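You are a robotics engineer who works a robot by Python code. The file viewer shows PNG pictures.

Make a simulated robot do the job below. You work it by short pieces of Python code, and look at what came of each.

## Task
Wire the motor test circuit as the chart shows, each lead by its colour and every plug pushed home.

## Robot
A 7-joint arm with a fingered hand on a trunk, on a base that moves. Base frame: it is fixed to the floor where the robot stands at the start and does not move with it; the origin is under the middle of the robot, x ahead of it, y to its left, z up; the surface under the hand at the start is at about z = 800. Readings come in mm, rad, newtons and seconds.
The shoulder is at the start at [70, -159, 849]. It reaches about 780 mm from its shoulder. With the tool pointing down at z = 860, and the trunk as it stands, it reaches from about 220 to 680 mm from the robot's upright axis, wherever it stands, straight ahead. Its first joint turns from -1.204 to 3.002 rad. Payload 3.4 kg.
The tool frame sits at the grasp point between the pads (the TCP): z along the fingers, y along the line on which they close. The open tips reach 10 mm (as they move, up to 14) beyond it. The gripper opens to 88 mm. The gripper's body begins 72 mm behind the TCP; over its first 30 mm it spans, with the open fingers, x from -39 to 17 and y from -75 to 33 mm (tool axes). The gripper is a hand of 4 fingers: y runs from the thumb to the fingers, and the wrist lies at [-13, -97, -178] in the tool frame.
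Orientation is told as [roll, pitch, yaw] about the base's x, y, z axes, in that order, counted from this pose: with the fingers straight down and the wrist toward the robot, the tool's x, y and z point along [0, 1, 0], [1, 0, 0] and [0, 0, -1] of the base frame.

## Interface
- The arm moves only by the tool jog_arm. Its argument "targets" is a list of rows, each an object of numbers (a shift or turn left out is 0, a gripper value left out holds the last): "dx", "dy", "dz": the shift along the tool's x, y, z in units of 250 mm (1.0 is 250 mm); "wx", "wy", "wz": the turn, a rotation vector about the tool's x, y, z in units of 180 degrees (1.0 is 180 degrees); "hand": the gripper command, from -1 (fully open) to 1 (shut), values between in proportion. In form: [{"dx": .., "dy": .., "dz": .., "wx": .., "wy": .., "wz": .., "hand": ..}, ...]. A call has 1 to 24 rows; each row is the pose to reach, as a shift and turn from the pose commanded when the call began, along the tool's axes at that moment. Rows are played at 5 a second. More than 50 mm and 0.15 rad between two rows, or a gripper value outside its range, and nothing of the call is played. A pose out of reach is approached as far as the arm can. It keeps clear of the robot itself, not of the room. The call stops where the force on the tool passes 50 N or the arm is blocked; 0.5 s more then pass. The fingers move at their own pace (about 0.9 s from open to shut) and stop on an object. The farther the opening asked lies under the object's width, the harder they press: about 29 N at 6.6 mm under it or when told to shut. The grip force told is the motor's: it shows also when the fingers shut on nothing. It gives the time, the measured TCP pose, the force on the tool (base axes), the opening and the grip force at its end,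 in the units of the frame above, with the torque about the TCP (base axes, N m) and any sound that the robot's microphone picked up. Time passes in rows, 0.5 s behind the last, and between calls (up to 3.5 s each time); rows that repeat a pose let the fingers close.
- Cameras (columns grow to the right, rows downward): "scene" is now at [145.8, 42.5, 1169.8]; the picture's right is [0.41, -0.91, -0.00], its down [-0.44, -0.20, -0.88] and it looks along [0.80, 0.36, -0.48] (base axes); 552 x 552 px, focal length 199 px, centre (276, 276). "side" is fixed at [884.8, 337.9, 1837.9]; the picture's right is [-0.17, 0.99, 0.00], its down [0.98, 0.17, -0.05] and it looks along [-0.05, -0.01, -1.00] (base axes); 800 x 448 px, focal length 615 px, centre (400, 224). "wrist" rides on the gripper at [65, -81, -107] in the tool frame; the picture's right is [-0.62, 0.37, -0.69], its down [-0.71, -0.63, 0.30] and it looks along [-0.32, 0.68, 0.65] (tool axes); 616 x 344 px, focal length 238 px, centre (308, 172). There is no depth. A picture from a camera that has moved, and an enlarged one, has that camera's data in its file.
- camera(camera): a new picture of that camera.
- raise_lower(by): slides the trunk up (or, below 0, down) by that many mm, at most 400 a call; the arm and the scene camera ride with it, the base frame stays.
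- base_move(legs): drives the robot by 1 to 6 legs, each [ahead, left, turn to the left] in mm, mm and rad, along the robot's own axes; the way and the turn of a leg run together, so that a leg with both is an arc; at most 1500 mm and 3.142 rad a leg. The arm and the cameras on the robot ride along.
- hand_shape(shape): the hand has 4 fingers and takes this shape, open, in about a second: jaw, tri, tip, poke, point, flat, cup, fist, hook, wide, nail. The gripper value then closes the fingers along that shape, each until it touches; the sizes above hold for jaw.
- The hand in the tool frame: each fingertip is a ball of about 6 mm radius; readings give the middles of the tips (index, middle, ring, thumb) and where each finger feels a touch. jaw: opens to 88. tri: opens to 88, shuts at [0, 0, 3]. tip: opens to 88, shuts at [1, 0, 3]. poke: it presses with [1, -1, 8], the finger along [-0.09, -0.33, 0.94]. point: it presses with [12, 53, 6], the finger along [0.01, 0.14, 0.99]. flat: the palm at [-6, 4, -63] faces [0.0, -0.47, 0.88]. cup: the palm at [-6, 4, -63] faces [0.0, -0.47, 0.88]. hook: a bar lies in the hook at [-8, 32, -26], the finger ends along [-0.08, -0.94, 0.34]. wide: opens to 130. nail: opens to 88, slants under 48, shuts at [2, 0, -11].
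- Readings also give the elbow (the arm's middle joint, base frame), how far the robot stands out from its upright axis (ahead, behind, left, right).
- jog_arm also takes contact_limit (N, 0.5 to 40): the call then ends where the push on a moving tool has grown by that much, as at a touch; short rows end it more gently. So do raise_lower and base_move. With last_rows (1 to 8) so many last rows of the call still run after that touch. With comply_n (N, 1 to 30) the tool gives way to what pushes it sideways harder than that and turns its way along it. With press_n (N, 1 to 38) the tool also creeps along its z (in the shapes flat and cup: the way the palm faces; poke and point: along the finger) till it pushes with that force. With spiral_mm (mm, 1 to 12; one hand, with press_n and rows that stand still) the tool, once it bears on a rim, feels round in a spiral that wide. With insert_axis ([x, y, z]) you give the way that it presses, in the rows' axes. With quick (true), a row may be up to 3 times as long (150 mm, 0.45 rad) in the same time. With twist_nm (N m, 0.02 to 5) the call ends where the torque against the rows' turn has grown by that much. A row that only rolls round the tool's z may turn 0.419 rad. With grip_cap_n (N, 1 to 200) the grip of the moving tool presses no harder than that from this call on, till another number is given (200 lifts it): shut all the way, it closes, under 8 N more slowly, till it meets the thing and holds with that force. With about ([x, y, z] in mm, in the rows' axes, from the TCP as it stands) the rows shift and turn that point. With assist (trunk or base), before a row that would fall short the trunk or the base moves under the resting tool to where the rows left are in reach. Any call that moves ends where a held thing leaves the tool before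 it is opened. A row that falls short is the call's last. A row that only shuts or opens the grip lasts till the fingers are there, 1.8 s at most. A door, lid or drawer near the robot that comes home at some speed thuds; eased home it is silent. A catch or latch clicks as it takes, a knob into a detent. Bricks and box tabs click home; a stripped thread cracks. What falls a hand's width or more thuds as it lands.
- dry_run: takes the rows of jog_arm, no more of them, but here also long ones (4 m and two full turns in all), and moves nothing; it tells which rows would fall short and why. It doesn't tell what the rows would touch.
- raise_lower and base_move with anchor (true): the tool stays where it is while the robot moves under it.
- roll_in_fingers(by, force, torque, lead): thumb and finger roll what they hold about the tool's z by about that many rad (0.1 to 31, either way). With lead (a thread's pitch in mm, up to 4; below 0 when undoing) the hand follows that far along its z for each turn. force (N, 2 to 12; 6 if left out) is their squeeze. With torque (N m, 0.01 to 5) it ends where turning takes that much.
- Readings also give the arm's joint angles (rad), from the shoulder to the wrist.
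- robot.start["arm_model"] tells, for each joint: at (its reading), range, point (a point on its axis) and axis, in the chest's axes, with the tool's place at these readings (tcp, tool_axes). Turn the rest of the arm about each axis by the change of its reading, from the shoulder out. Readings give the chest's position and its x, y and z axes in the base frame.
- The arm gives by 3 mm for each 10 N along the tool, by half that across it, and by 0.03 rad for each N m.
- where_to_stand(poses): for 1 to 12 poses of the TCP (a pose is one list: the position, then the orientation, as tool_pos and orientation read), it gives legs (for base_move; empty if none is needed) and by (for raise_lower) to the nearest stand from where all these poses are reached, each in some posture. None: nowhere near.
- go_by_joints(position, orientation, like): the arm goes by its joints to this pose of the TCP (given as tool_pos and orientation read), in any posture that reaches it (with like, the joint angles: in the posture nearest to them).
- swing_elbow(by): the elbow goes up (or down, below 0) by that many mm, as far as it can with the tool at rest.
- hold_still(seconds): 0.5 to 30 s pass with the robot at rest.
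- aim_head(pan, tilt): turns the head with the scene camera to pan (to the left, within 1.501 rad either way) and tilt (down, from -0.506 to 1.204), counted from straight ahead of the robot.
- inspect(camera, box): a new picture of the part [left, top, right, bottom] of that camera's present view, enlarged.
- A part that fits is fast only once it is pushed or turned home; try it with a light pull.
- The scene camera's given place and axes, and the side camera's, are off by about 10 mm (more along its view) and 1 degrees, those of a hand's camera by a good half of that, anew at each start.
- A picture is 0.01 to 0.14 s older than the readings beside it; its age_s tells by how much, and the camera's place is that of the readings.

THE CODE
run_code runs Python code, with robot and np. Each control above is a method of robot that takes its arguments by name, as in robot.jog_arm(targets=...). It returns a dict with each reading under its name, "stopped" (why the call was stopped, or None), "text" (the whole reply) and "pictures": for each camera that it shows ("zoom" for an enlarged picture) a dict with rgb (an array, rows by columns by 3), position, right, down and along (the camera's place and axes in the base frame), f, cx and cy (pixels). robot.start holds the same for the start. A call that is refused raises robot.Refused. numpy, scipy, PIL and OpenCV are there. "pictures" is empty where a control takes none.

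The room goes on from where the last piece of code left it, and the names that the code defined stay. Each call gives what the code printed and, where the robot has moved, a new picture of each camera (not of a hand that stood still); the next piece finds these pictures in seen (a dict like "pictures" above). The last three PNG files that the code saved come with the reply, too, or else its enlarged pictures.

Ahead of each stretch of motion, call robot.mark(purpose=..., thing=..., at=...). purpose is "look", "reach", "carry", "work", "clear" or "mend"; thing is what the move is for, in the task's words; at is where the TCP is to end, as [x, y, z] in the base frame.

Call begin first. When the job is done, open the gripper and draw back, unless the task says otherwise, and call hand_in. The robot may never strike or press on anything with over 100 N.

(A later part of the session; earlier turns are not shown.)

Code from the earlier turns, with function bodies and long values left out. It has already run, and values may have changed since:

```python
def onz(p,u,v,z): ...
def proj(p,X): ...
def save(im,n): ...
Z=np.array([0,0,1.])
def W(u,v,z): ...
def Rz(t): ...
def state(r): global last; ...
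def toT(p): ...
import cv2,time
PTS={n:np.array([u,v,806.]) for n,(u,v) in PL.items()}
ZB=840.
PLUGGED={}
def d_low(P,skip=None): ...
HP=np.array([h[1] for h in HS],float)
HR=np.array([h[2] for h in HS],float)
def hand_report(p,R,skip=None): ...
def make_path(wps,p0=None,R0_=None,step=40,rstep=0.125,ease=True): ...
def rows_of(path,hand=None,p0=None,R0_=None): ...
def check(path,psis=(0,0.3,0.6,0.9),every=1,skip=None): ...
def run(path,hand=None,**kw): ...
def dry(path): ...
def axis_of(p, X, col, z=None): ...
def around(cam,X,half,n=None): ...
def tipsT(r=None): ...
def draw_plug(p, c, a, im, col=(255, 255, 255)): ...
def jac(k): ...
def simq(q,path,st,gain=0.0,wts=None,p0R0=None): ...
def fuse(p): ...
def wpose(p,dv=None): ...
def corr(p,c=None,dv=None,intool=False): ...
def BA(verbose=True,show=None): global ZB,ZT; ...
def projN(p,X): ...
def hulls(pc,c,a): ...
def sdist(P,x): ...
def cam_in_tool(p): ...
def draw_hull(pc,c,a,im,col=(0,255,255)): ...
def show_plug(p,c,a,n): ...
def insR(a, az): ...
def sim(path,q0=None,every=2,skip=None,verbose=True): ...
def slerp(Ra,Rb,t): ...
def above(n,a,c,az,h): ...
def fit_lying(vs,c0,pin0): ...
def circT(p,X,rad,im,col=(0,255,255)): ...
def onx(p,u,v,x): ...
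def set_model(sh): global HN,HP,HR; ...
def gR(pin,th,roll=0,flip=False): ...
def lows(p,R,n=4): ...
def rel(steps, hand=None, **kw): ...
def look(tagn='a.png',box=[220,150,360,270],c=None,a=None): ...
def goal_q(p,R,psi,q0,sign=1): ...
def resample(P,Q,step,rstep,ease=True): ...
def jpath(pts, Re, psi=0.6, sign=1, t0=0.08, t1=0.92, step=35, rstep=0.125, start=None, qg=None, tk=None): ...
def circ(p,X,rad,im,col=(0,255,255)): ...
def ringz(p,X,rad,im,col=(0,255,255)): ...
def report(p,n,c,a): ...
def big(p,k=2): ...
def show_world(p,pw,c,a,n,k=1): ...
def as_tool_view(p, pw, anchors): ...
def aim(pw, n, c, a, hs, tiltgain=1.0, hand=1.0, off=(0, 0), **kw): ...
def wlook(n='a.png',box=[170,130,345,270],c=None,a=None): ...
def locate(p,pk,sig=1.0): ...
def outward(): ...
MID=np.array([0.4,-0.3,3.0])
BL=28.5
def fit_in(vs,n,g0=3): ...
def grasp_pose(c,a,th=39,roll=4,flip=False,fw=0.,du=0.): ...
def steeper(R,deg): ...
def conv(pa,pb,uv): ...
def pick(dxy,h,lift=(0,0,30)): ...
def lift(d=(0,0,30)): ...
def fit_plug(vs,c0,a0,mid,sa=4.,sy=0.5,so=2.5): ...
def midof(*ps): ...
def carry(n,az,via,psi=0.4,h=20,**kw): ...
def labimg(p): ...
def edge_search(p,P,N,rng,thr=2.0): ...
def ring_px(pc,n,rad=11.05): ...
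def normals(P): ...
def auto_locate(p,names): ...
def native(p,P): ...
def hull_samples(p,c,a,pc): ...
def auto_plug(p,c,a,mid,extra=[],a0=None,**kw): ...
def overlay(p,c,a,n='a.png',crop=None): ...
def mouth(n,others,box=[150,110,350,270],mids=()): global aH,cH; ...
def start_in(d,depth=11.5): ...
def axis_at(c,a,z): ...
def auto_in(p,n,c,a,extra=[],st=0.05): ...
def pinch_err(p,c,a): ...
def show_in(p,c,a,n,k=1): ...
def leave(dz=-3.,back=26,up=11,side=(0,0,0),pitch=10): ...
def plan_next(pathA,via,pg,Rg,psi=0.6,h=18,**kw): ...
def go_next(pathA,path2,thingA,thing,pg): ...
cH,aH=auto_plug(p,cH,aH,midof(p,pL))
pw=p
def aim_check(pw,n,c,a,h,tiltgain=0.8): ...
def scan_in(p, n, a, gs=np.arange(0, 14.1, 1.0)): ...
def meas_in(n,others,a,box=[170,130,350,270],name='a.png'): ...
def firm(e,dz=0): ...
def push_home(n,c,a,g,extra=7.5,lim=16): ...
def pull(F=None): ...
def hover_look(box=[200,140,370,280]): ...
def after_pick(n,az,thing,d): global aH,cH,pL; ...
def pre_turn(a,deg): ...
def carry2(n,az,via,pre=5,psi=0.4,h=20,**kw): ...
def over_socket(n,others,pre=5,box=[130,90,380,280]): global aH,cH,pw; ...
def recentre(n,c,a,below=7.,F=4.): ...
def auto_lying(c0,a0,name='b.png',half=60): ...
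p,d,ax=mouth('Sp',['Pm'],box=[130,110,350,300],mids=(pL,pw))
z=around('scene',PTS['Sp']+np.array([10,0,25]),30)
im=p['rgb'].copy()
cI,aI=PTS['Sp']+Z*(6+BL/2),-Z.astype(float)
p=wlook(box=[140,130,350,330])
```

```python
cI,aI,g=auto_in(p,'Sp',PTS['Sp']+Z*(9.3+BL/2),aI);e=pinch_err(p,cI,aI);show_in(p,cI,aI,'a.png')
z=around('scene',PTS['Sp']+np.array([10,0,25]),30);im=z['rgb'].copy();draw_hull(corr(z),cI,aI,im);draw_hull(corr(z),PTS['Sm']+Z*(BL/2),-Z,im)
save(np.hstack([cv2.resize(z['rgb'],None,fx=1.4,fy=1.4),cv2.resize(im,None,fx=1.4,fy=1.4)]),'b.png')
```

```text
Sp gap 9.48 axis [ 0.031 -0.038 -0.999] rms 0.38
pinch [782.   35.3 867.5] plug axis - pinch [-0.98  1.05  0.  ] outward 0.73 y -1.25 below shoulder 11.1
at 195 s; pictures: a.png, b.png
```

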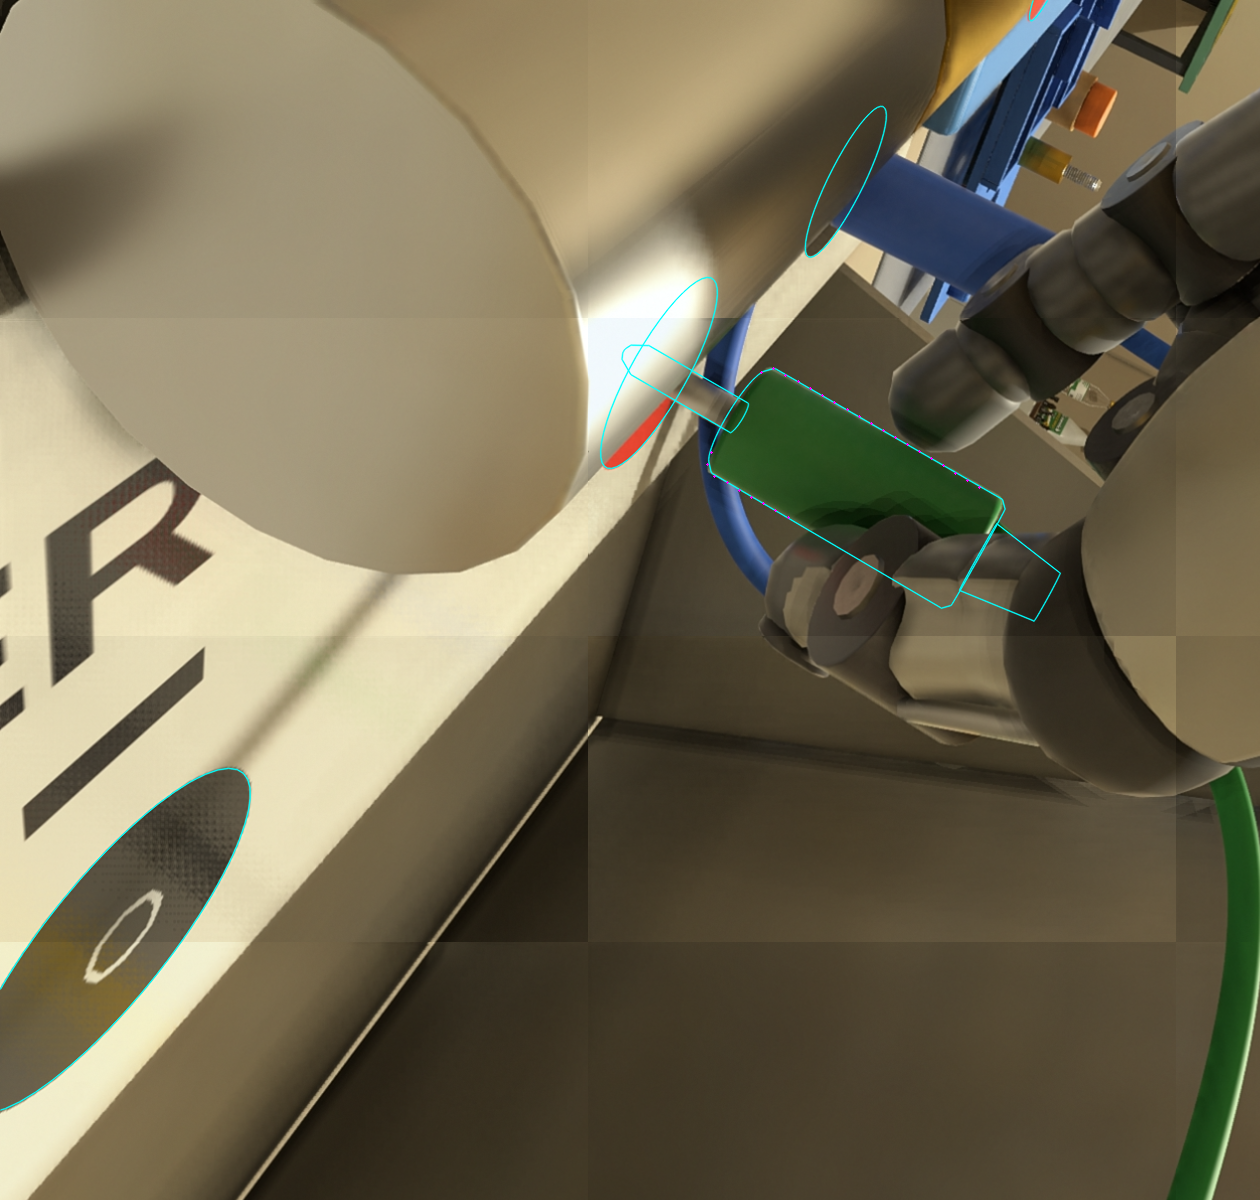

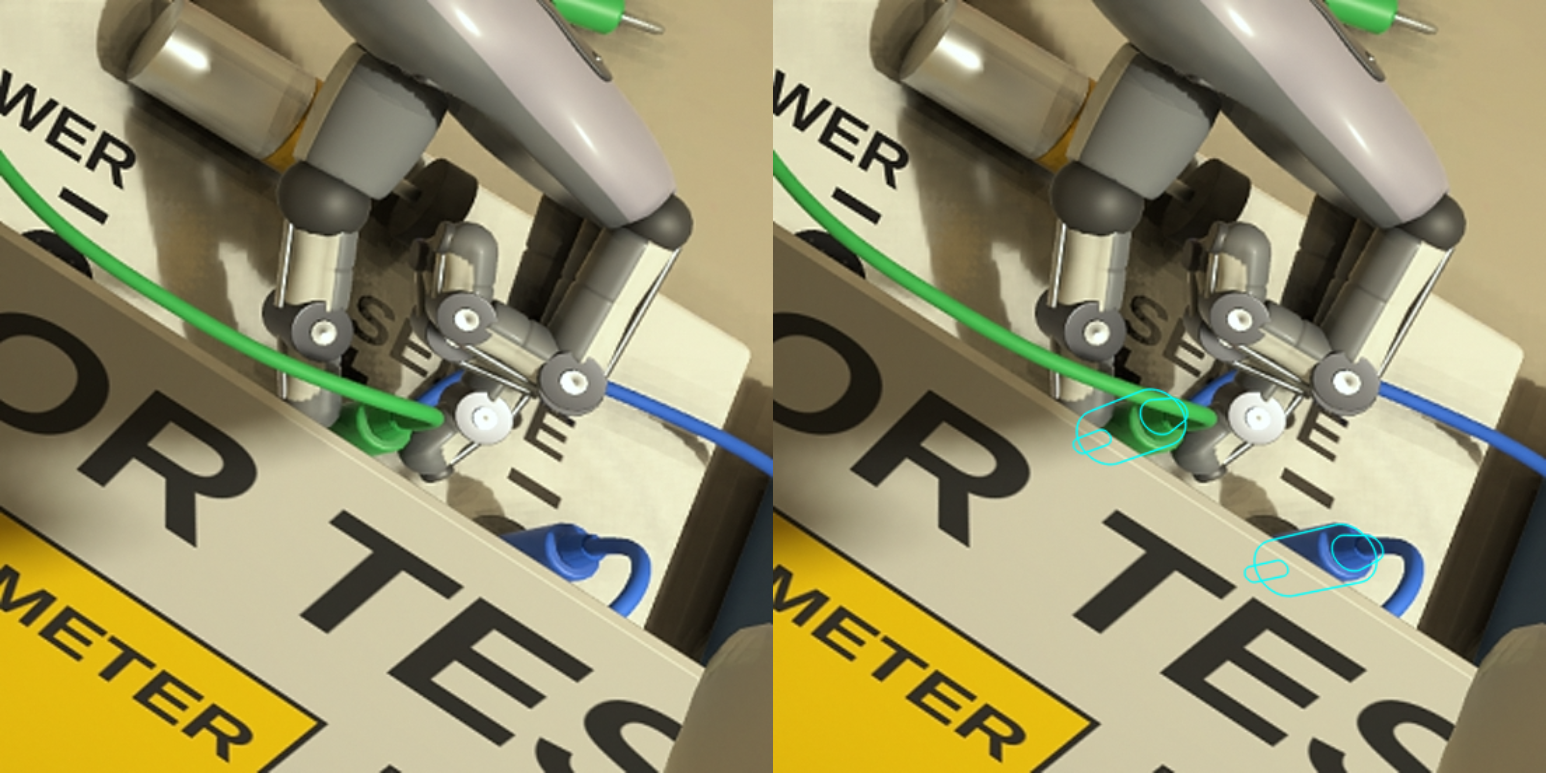

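```python
r=firm(np.array([-1.4,0.3,0]),3.6)
def meas_in2(n,others,c,a,box=[140,130,350,330]):
    p=wlook(box=box);auto_locate(p,others);c,a,g=auto_in(p,n,c,a);e=pinch_err(p,c,a);show_in(p,c,a,'a.png');return p,c,a,g,e
p,cI,aI,g,e=meas_in2('Sp',['Pm'],cI,aI)
```

```text
t 197.1 stopped None | p [782.4  36.3 873.6] F [-0.4  0.   0.2] open 5.6 grip 12.3 | q [ 1.85  0.78  0.25  1.69  2.05  1.55 -1.08] psi 0.53 armclr 123 chest z 1213
    mean force : [-0.33, 0.14, -0.37]
    touch : [[1.7, 5.8, 2.3], None, None, [0.9, -6.1, 3.4]]
   tips [1.5, 8.7, 4.1] [1.0, -9.5, 1.4] [[781.8, 27.2, 870.0], [779.6, 45.4, 872.1]]
view fix [ 0.01 -0.    0.01] [-0.46  0.17  0.57] inliers 30 of 48
Sp gap 9.64 axis [ 0.043  0.001 -0.999] rms 0.42
pinch [780.5  35.9 871.7] plug axis - pinch [ 0.03 -0.56  0.  ] outward 0.10 y 0.55 below shoulder 7.0
at 197 s; pictures: scene, wrist, side, a.png
```

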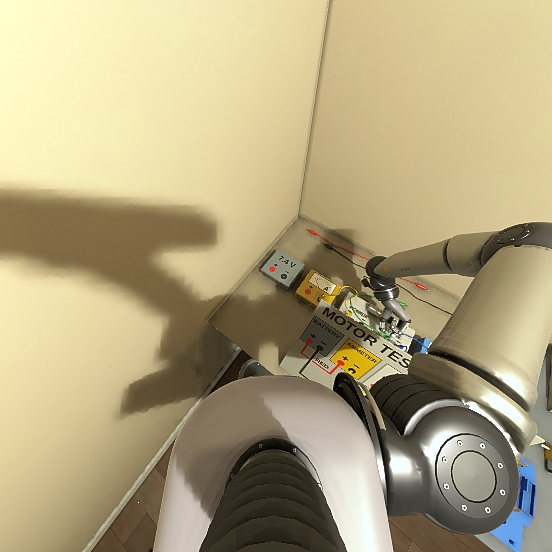

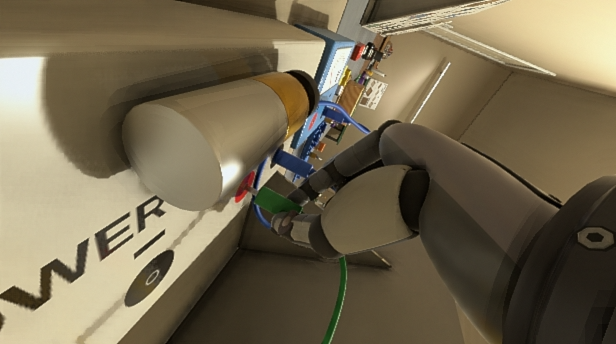

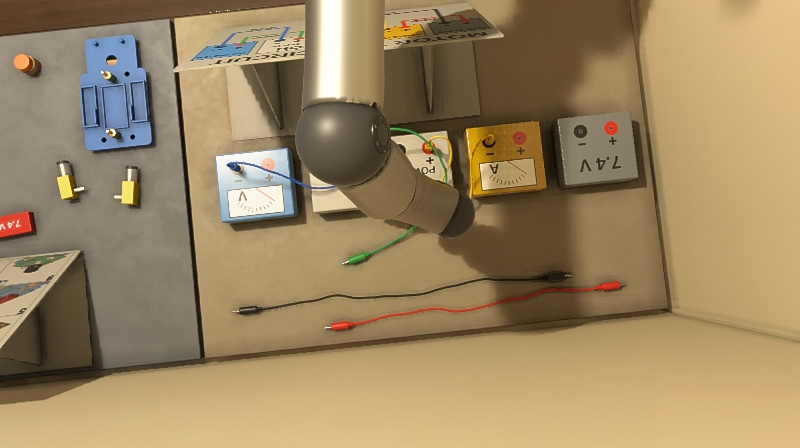

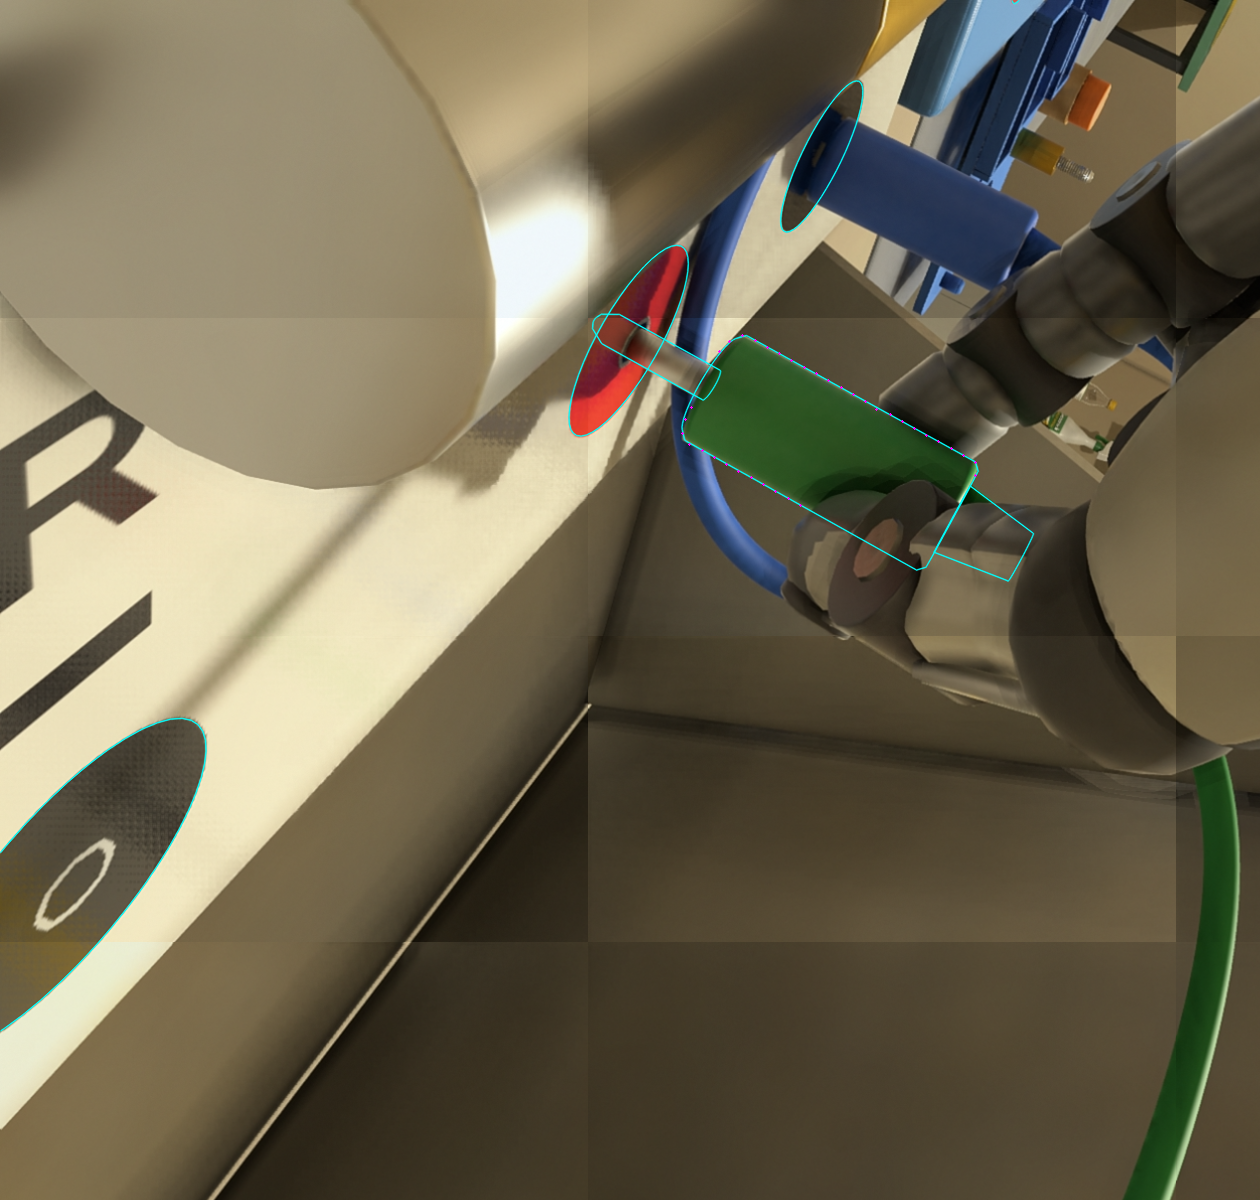

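```python
pS=p;im=p['rgb'].copy();draw_hull(corr(p),PTS['Sm']+Z*(BL/2),-Z,im)
save(np.hstack([cv2.resize(x[60:320,760:1080],None,fx=2.4,fy=2.4,interpolation=cv2.INTER_CUBIC) for x in((np.clip((p['rgb']/255.)**0.6*255,0,255)).astype(np.uint8),im)]),'b.png')
r=push_home('Sp',cI,aI,g);print(lows(*state(last)))
p=wlook(box=[140,130,350,330]);auto_locate(p,['Pm']);e=pinch_err(p,PTS['Sp']+Z*BL/2,-Z);show_in(p,PTS['Sp']+Z*BL/2,-Z,'a.png')
```

```text
t 200.3 stopped None | p [784.4  36.  860. ] F [ 0.8 -0.2 12.9] open 5.8 grip 12.3 | q [ 1.78  0.76  0.27  1.63  2.05  1.53 -1.09] psi 0.51 armclr 120 chest z 1215
    mean force : [1.07, -0.18, 13.62]
    touch : [[1.4, 7.8, 4.2], None, None, [-1.5, -5.8, 2.3]]
    heard : snap
   tips [1.2, 10.3, 4.3] [-2.4, -9.6, 2.4] [[783.8, 25.3, 856.6], [779.0, 44.6, 860.7]]
[('iMCP', np.float64(10.9)), ('palm4', np.float64(11.1)), ('thenar', np.float64(12.0)), ('thMCP', np.float64(13.8))]
view fix [0.01 0.02 0.01] [-0.73  0.48  0.6 ] inliers 48 of 48
pinch [781.8  36.1 858.2] plug axis - pinch [ 0.03 -0.79  0.  ] outward 0.15 y 0.77 below shoulder 10.9
at 200 s; pictures: scene, wrist, side, b.png, a.png
```

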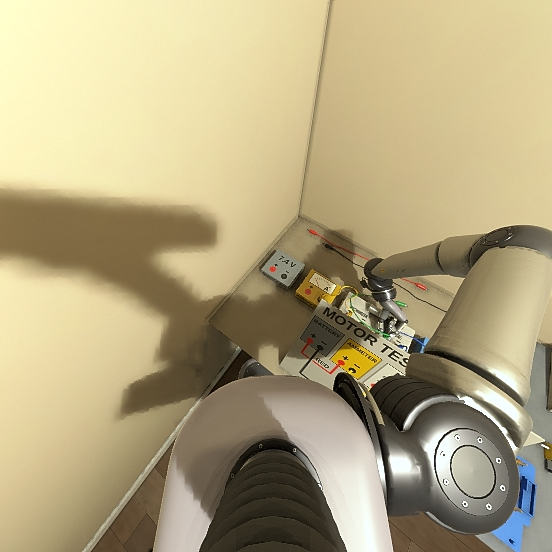

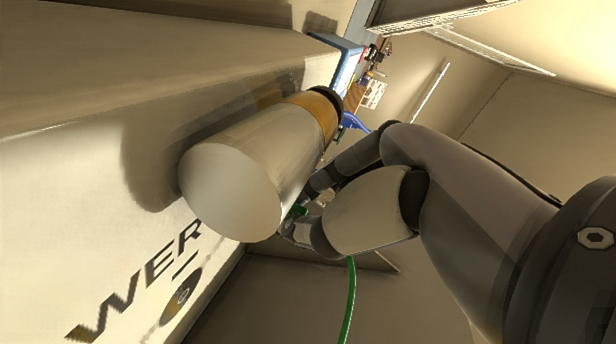

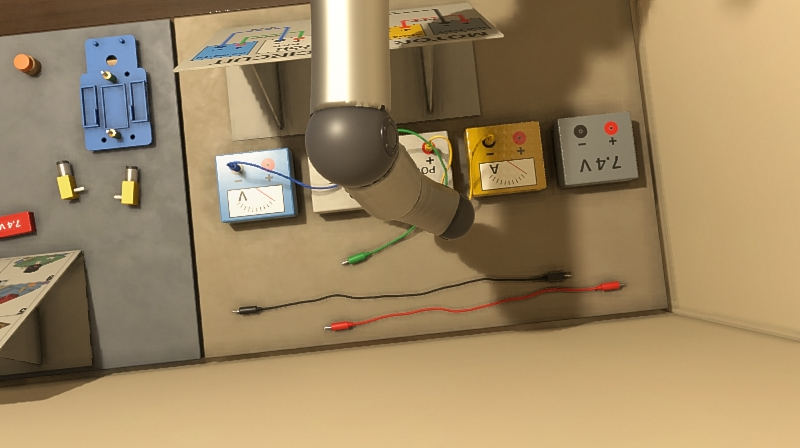

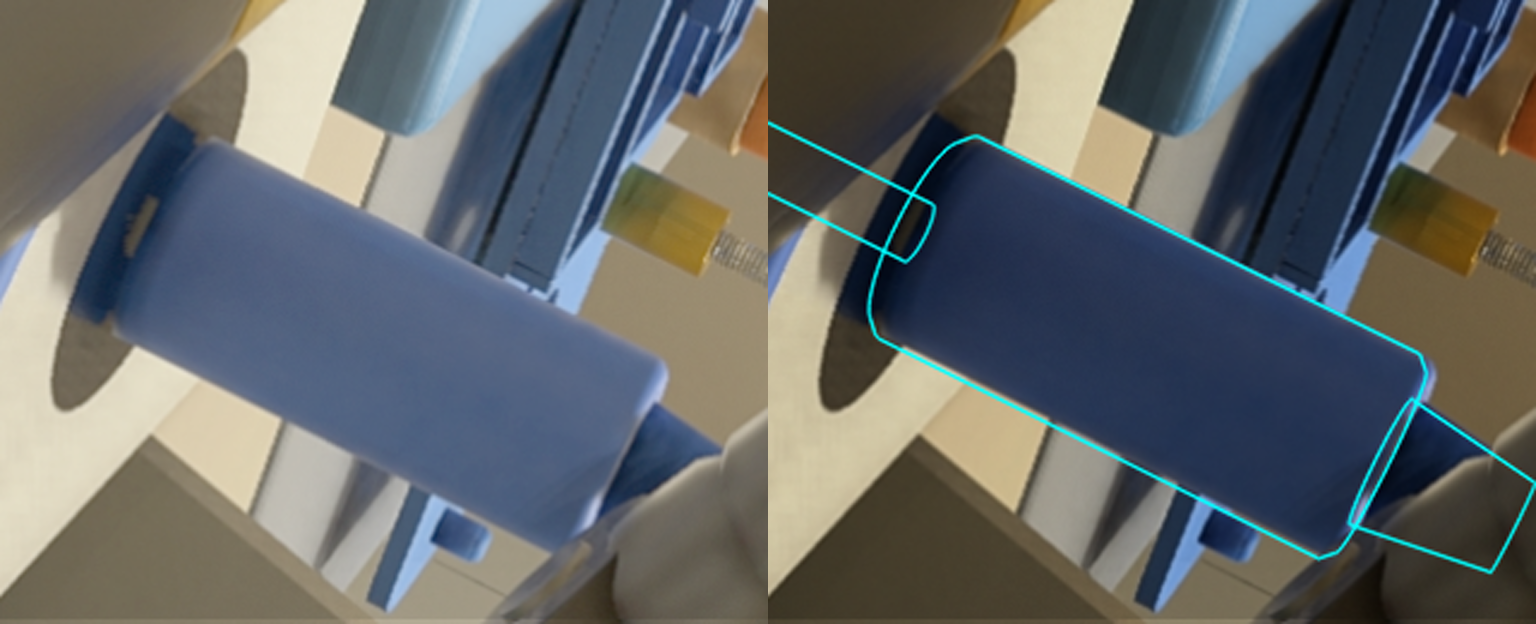

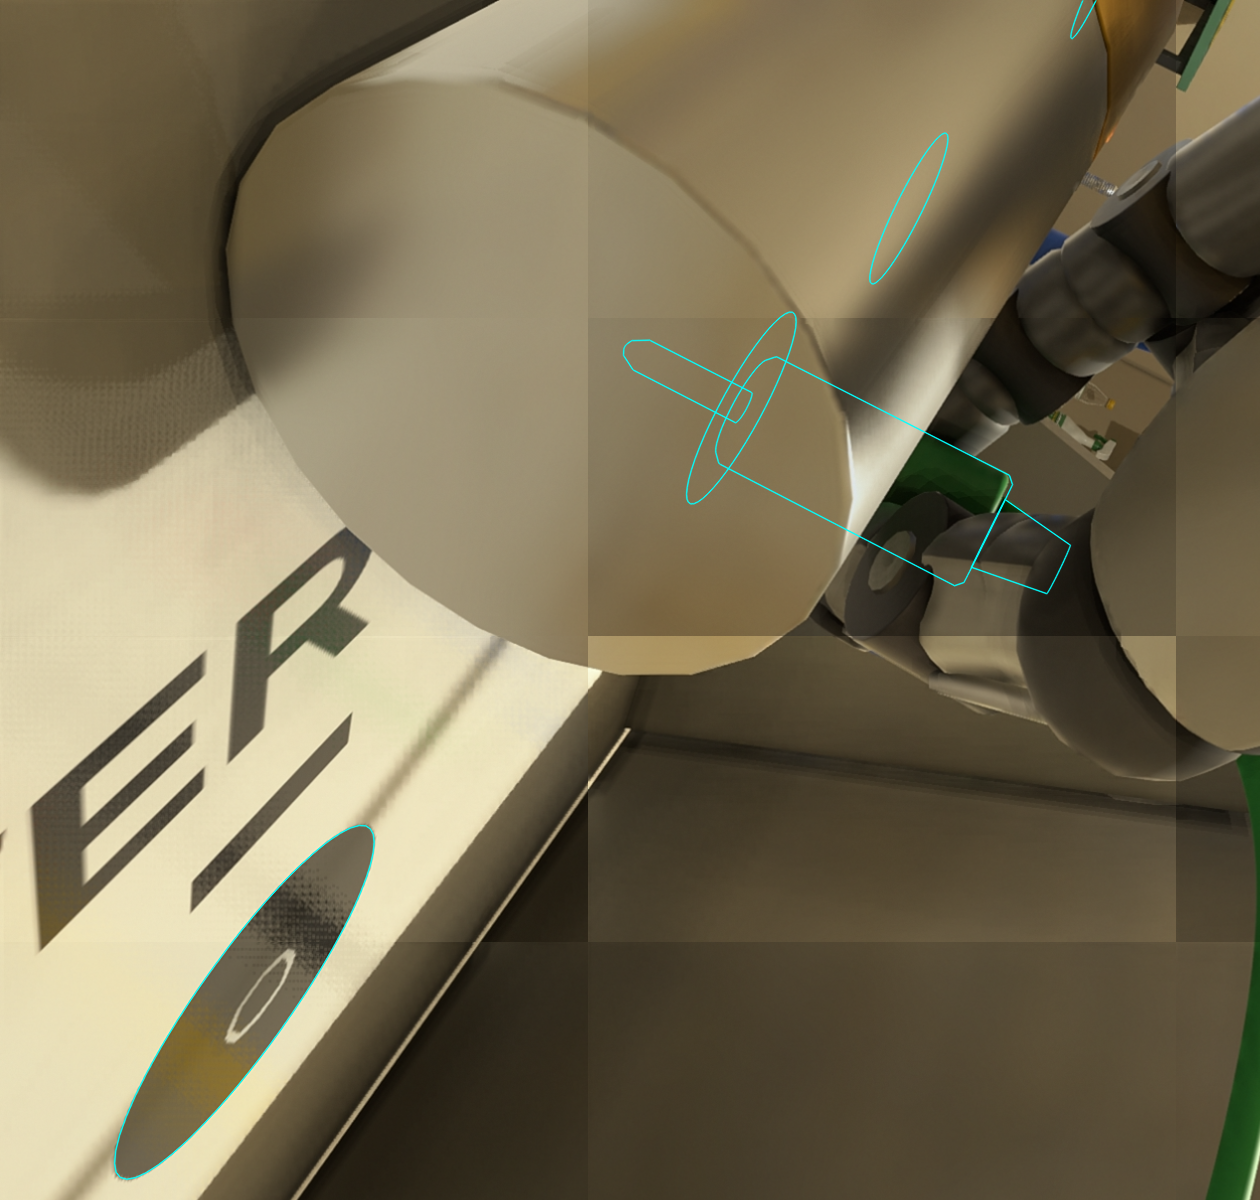

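```python
def shoulder(p,n,k=4,half=70,g=0):
    pc=corr(p);u=proj(pc,PTS[n]+Z*(BL-2)).astype(int);q=big(p,1);crop=p['rgb'][u[1]-half:u[1]+half,u[0]-half:u[0]+half]
    crop=(np.clip((crop/255.)**0.6*255,0,255)).astype(np.uint8);im=cv2.resize(crop,None,fx=k,fy=k,interpolation=cv2.INTER_CUBIC)
    q=dict(pc);q['f']=pc['f']*k;q['cx']=(pc['cx']-(u[0]-half))*k;q['cy']=(pc['cy']-(u[1]-half))*k;draw_hull(q,PTS[n]+Z*(g+BL/2),-Z,im);return im
s0=shoulder(p,'Sp')
robot.mark(purpose='work',thing='light pull on the green plug in motor sense plus',at=list(W(*(state(last)[0]+Z*5))))
r=rel([(0,0,3),(0,0,6),(0,0,7.5),(0,0,7.5)],hand=1)
p=wlook(box=[140,130,350,330]);auto_locate(p,['Pm']);s1=shoulder(p,'Sp');save(np.hstack([s0,s1]),'a.png')
```

```text
t 201.3 stopped None | p [784.5  35.9 864.1] F [ 0.6 -0.2  0.5] open 5.7 grip 12.7 | q [ 1.81  0.76  0.26  1.66  2.05  1.53 -1.09] psi 0.52 armclr 120 chest z 1213
    touch : [[1.7, 5.2, 3.1], None, None, [1.5, -6.5, 3.8]]
   tips [0.8, 8.6, 4.0] [0.6, -10.8, 2.1] [[783.7, 26.8, 861.2], [780.7, 46.1, 862.5]]
view fix [-0.    0.02  0.01] [-0.55  0.07 -0.16] inliers 48 of 48
at 201 s; pictures: scene, wrist, side, a.png
```

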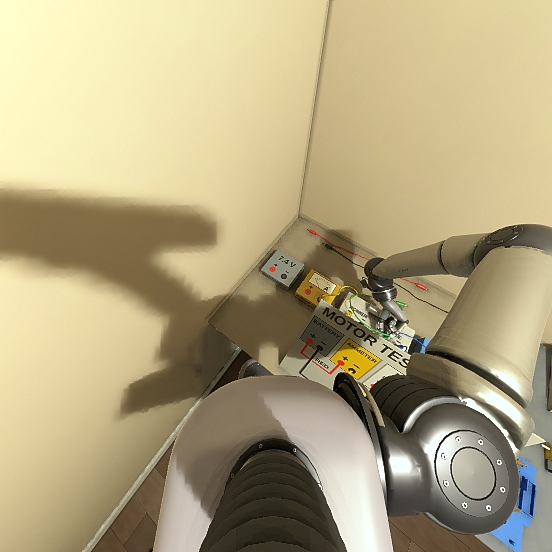

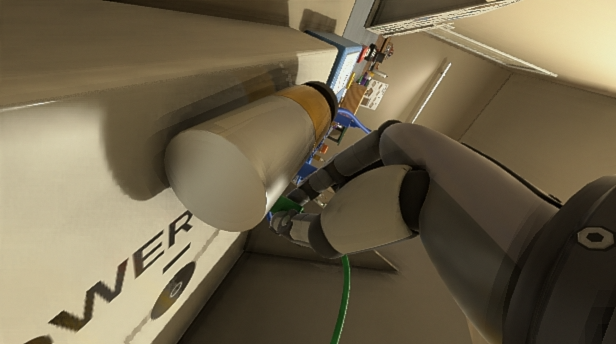

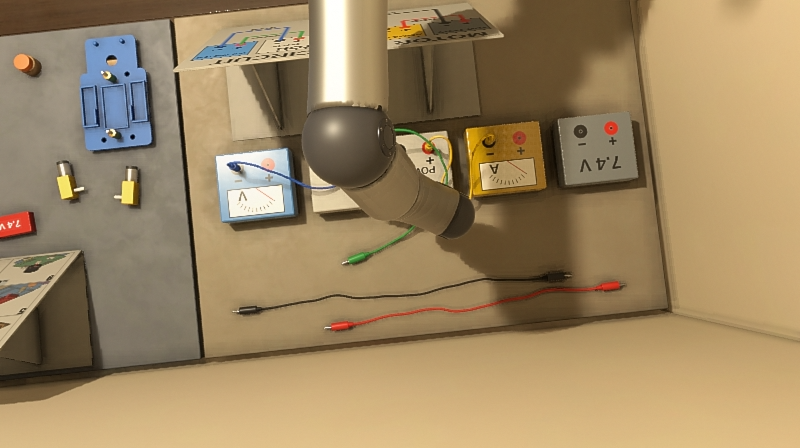

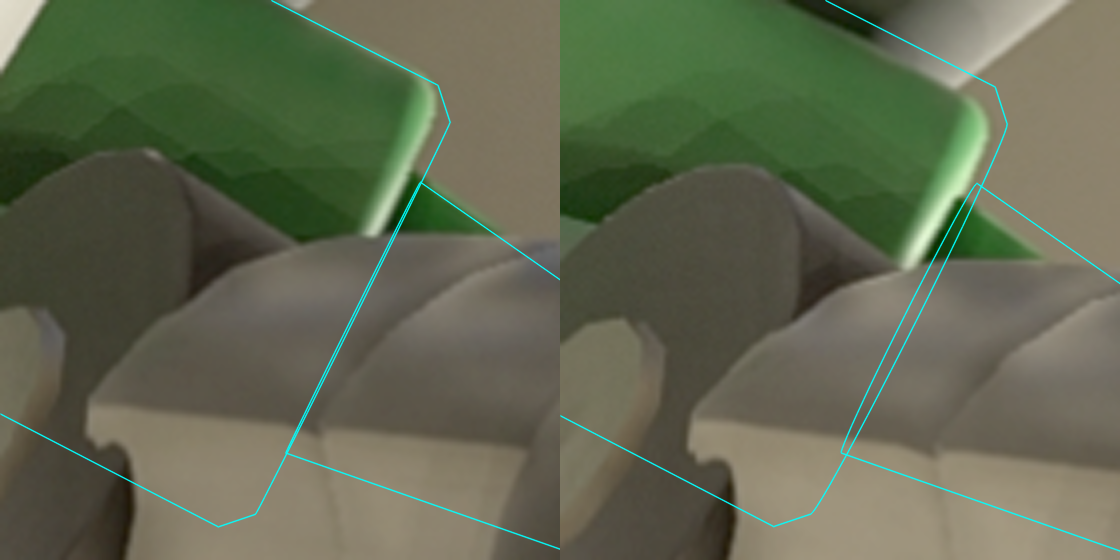

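```python
def foot(p,n,k=4,half=70,g=0,draw=True):
    pc=corr(p);u=proj(pc,PTS[n]+Z*2).astype(int);crop=p['rgb'][u[1]-half:u[1]+half,u[0]-half:u[0]+half]
    crop=(np.clip((crop/255.)**0.5*255,0,255)).astype(np.uint8);im=cv2.resize(crop,None,fx=k,fy=k,interpolation=cv2.INTER_CUBIC)
    q=dict(pc);q['f']=pc['f']*k;q['cx']=(pc['cx']-(u[0]-half))*k;q['cy']=(pc['cy']-(u[1]-half))*k
    if draw:
        draw_hull(q,PTS[n]+Z*(g+BL/2),-Z,im)
        P=np.array([proj(q,PTS[n]+11.05*np.array([np.cos(t),np.sin(t),0])) for t in np.linspace(0,2*np.pi,90)]);cv2.polylines(im,[P.astype(np.int32)],True,(255,0,255),1)
    return im
rows=[]
for v in (pw,pS):
    rows.append(np.hstack([foot(v,'Sm',3,85,draw=False),foot(v,'Sm',3,85),shoulder(v,'Sm',3,85)]));print(np.linalg.norm(corr(v)['position']-PTS['Sm'])/v['f']/3,'mm/px')
save(np.vstack(rows),'a.png')
save(np.hstack([foot(pw,'Vm',4,50,draw=False),foot(pw,'Vm',4,50),shoulder(pw,'Vm',4,50)]),'b.png')
```

```text
0.04540666515050839 mm/px
0.04449824047284192 mm/px
at 201 s; pictures: a.png, b.png
```

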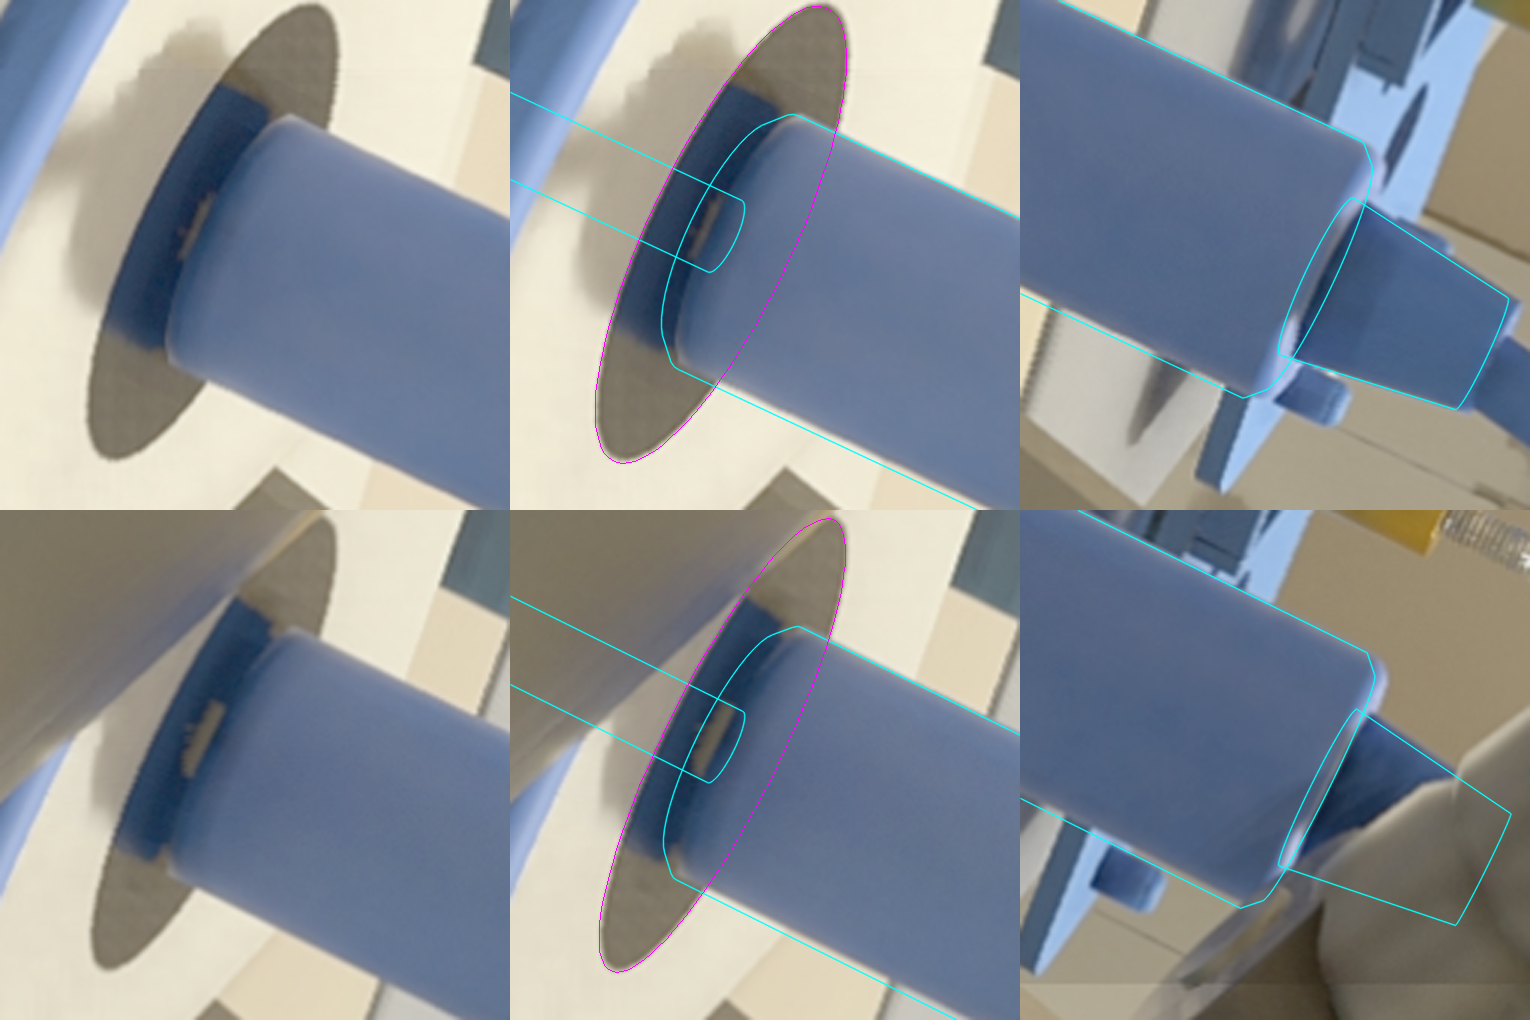

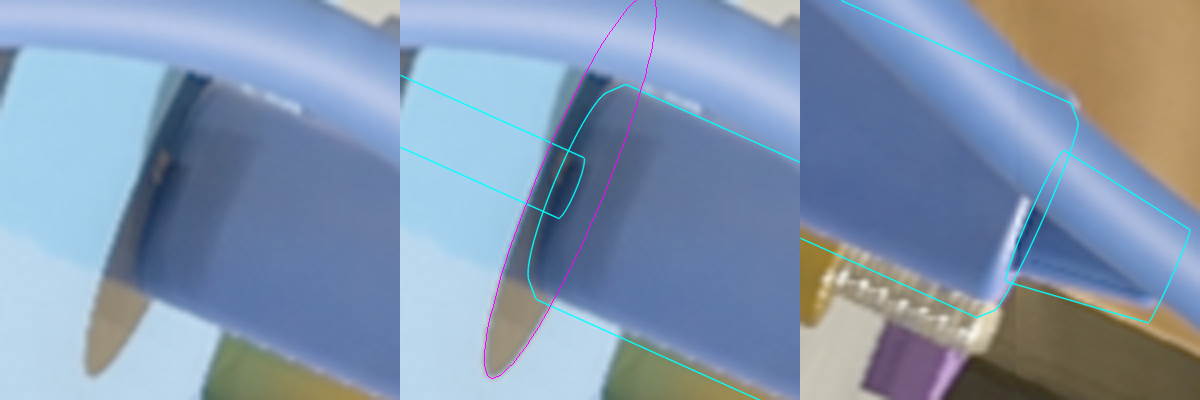

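```python
r=rel([(0,0,2),(0,0,4),(0,0,4.5),(0,0,4.5)],hand=1)
p=wlook(box=[140,130,350,330]);auto_locate(p,['Pm']);s2=shoulder(p,'Sp');save(np.hstack([s1,s2]),'a.png');PLUGGED['Sp']='g'
cB,aB=None,None
zs=around('side',np.array([945,30,806.]),60,'b.png')
```

```text
t 202.2 stopped None | p [783.3  35.9 866.2] F [-0.7  0.9 -0.7] open 5.0 grip 12.7 | q [ 1.82  0.77  0.26  1.67  2.05  1.54 -1.08] psi 0.52 armclr 121 chest z 1213
    touch : [[1.6, 5.8, 3.2], None, None, [3.1, -5.8, 3.2]]
   tips [0.8, 8.6, 4.0] [4.4, -10.1, 2.6] [[782.4, 26.9, 863.3], [781.2, 45.8, 861.2]]
view fix [-0.01  0.02  0.  ] [-0.11  0.95  0.36] inliers 46 of 48
at 202 s; pictures: scene, wrist, side, a.png, b.png
```

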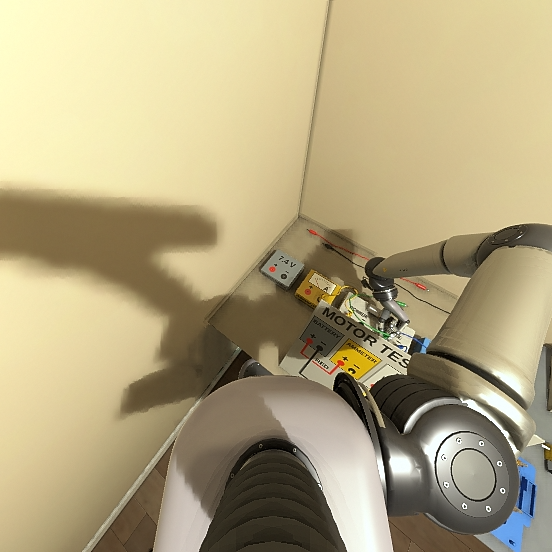

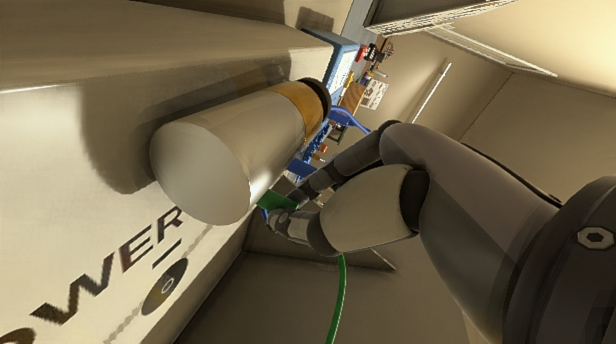

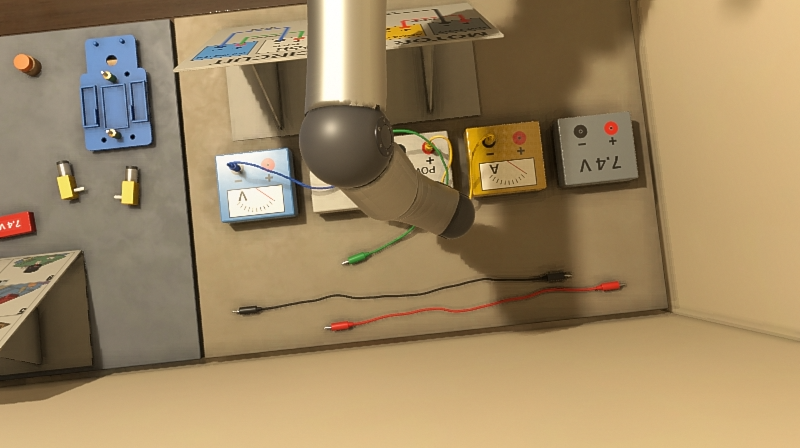

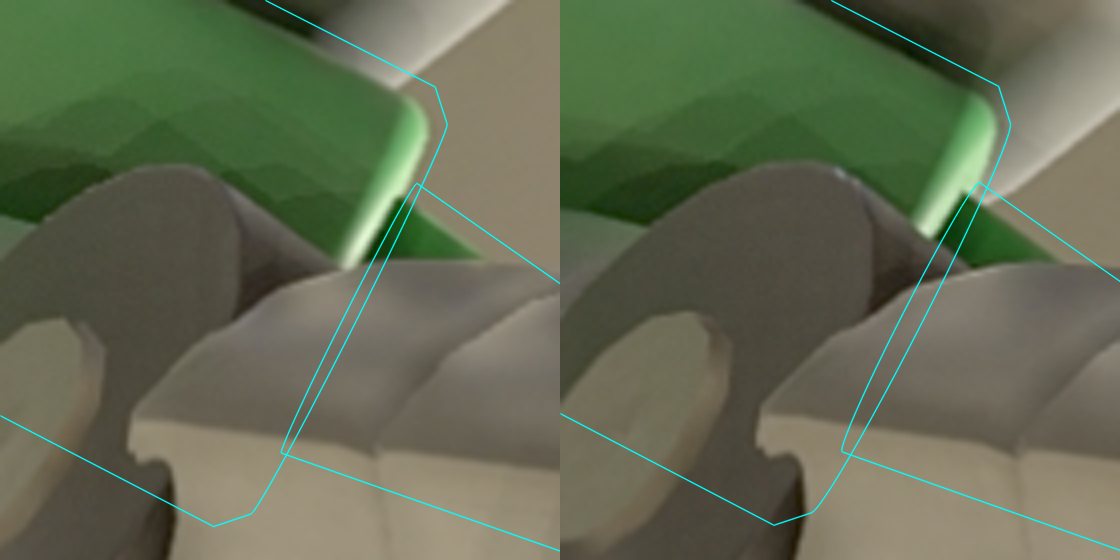

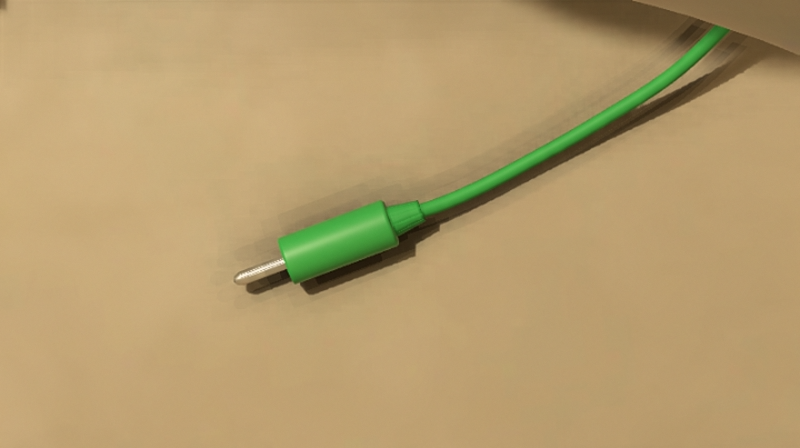

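```python
c0=onz(corr(zs),338,241,806.3);a0=onz(corr(zs),236,279,806.3)-c0;a0/=np.linalg.norm(a0)
cB,aB=auto_lying(c0,a0)
p0,R0=state(last);o=outward();R1=Rz(np.radians(-14))@R0;tg=PTS['Sm']+Z*22;o1=Rz(np.radians(-14))@o
pS_=tg+o1*0.4-R1@MID
pathA=[(p0-Z*3,R0),(p0-Z*3,R0)]
wps=[(p0-o*15+Z*1,R0),(0.5*(p0+pS_)+np.array([23,0,4]),slerp(R0,R1,0.5)),(pS_-o1*14+Z*1,R1),(pS_,R1)]
pathB=make_path(wps,p0-Z*3,R0,step=12)
sim(pathA+pathB,every=1,skip=None)
# clearance of the fingertips to both plugs
for pp,RR in pathB:
    P=HP@RR.T+pp;print([round(float((np.linalg.norm(np.c_[P[:,:2]-PTS[n][:2],np.maximum(0,P[:,2]-ZB-36)],axis=1)-6.2-HR).min()),1) for n in('Sp','Sm')],[round(float(np.linalg.norm((pp+RR@np.array([0,y,3]))[:2]-PTS[n][:2])-12.2),1) for n in('Sp','Sm') for y in(15.5,-15.5)])
```

```text
lying [947.6  14.2 806.4] [ 0.255 -0.967  0.   ] rms 0.58 [ 0.   0.  -0.1]
0 [783.  36. 863.] [ 1.8   0.77  0.26  1.66  2.05  1.53 -1.09] psi 0.52 arm 120 env 124 thIP low 9 mid2 lim 0.48 err 0.0 dq 0.00
1 [783.  36. 863.] [ 1.8   0.77  0.26  1.66  2.05  1.53 -1.09] psi 0.52 arm 120 env 124 thIP low 9 mid2 lim 0.48 err 0.0 dq 0.00
2 [787.  33. 865.] [ 1.81  0.77  0.26  1.65  2.04  1.54 -1.1 ] psi 0.51 arm 120 env 129 DIP low 11 thIP lim 0.47 err 0.0 dq 0.01
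3 [795.  25. 867.] [ 1.82  0.79  0.25  1.63  2.03  1.54 -1.13] psi 0.51 arm 121 env 129 DIP low 10 thIP lim 0.46 err 0.0 dq 0.03
4 [802.  19. 869.] [ 1.82  0.81  0.24  1.58  2.06  1.56 -1.16] psi 0.50 arm 120 env 127 wrist low 11 thpp lim 0.44 err 0.0 dq 0.05
5 [806.   9. 869.] [ 1.82  0.85  0.23  1.53  2.09  1.58 -1.18] psi 0.49 arm 111 env 115 wrist low 9 thpp lim 0.43 err 0.1 dq 0.05
6 [804.  -1. 869.] [ 1.83  0.89  0.21  1.52  2.09  1.58 -1.18] psi 0.48 arm 108 env 112 wrist low 9 thpp lim 0.43 err 0.0 dq 0.03
7 [801. -11. 868.] [ 1.84  0.92  0.19  1.52  2.09  1.57 -1.19] psi 0.48 arm 109 env 108 DIP low 14 thMCP lim 0.44 err 0.0 dq 0.03
8 [796. -21. 867.] [ 1.85  0.95  0.17  1.53  2.09  1.56 -1.19] psi 0.47 arm 111 env 98 DIP low 16 thIP lim 0.44 err 0.0 dq 0.03
9 [788. -22. 865.] [ 1.86  0.97  0.16  1.56  2.08  1.55 -1.17] psi 0.48 arm 118 env 91 DIP low 9 thIP lim 0.46 err 0.0 dq 0.03
10 [785. -16. 865.] [ 1.86  0.96  0.17  1.57  2.09  1.55 -1.15] psi 0.48 arm 120 env 91 DIP low 11 thIP lim 0.46 err 0.0 dq 0.02
11 [784. -13. 865.] [ 1.86  0.95  0.17  1.58  2.09  1.55 -1.14] psi 0.49 arm 120 env 91 DIP low 10 mid2 lim 0.46 err 0.0 dq 0.01
n 12 min arm 108 env 91 low 9 lim 0.43 | max err 0.1 dq 0.05 end [ 1.86  0.95  0.17  1.58  2.09  1.55 -1.14] psi 0.49 arm 120 env 91 DIP low 10 mid2
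[11.6, 15.7] [7.3, -0.4, 18.2, 47.6]
[10.6, 16.1] [16.8, -3.9, 14.4, 40.9]
[15.4, 19.0] [26.4, 3.4, 14.0, 36.4]
[19.9, 20.0] [35.7, 11.1, 12.3, 30.3]
[20.9, 19.3] [43.9, 16.3, 9.2, 20.9]
[23.5, 21.2] [52.1, 22.8, 10.0, 11.4]
[27.1, 16.7] [60.1, 29.9, 14.0, 2.0]
[23.7, 9.7] [60.3, 29.4, 12.5, -4.3]
[16.8, 11.7] [54.1, 23.2, 6.2, 0.5]
[13.6, 10.4] [51.3, 20.3, 3.3, 3.3]
at 202 s; pictures: b.png
```

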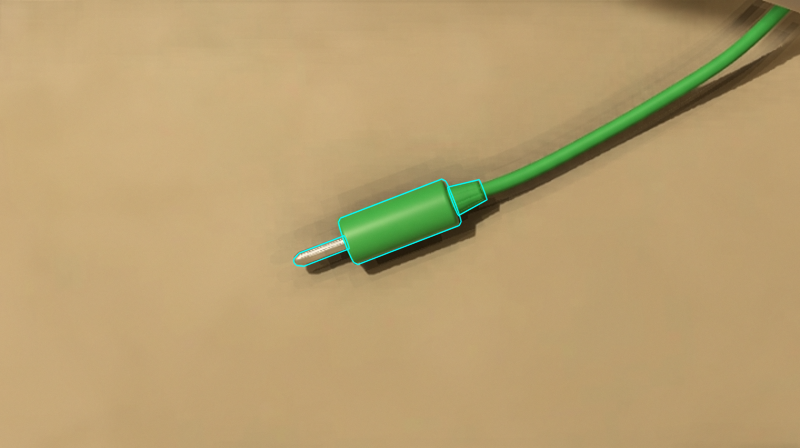

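```python
import types
used=[n for n,f in list(globals().items()) if isinstance(f,types.FunctionType) and 'R0' in f.__code__.co_names];print(used)
R0=np.array([[0,1,0],[1,0,0],[0,0,-1.]])
pc_,Rc_=state(last);print(Rc_.round(3),outward(),tipsT()[[0,3]].round(1))
```

```text
['R_from_ori', 'ori_from_R']
[[ 0.529  0.227 -0.818]
 [ 0.133 -0.974 -0.185]
 [-0.838 -0.011 -0.545]] [-0.97541251 -0.22038699  0.        ] [[782.4  26.9 863.3]
 [781.2  45.8 861.2]]
at 202 s; pictures: none, as the robot has not moved
```

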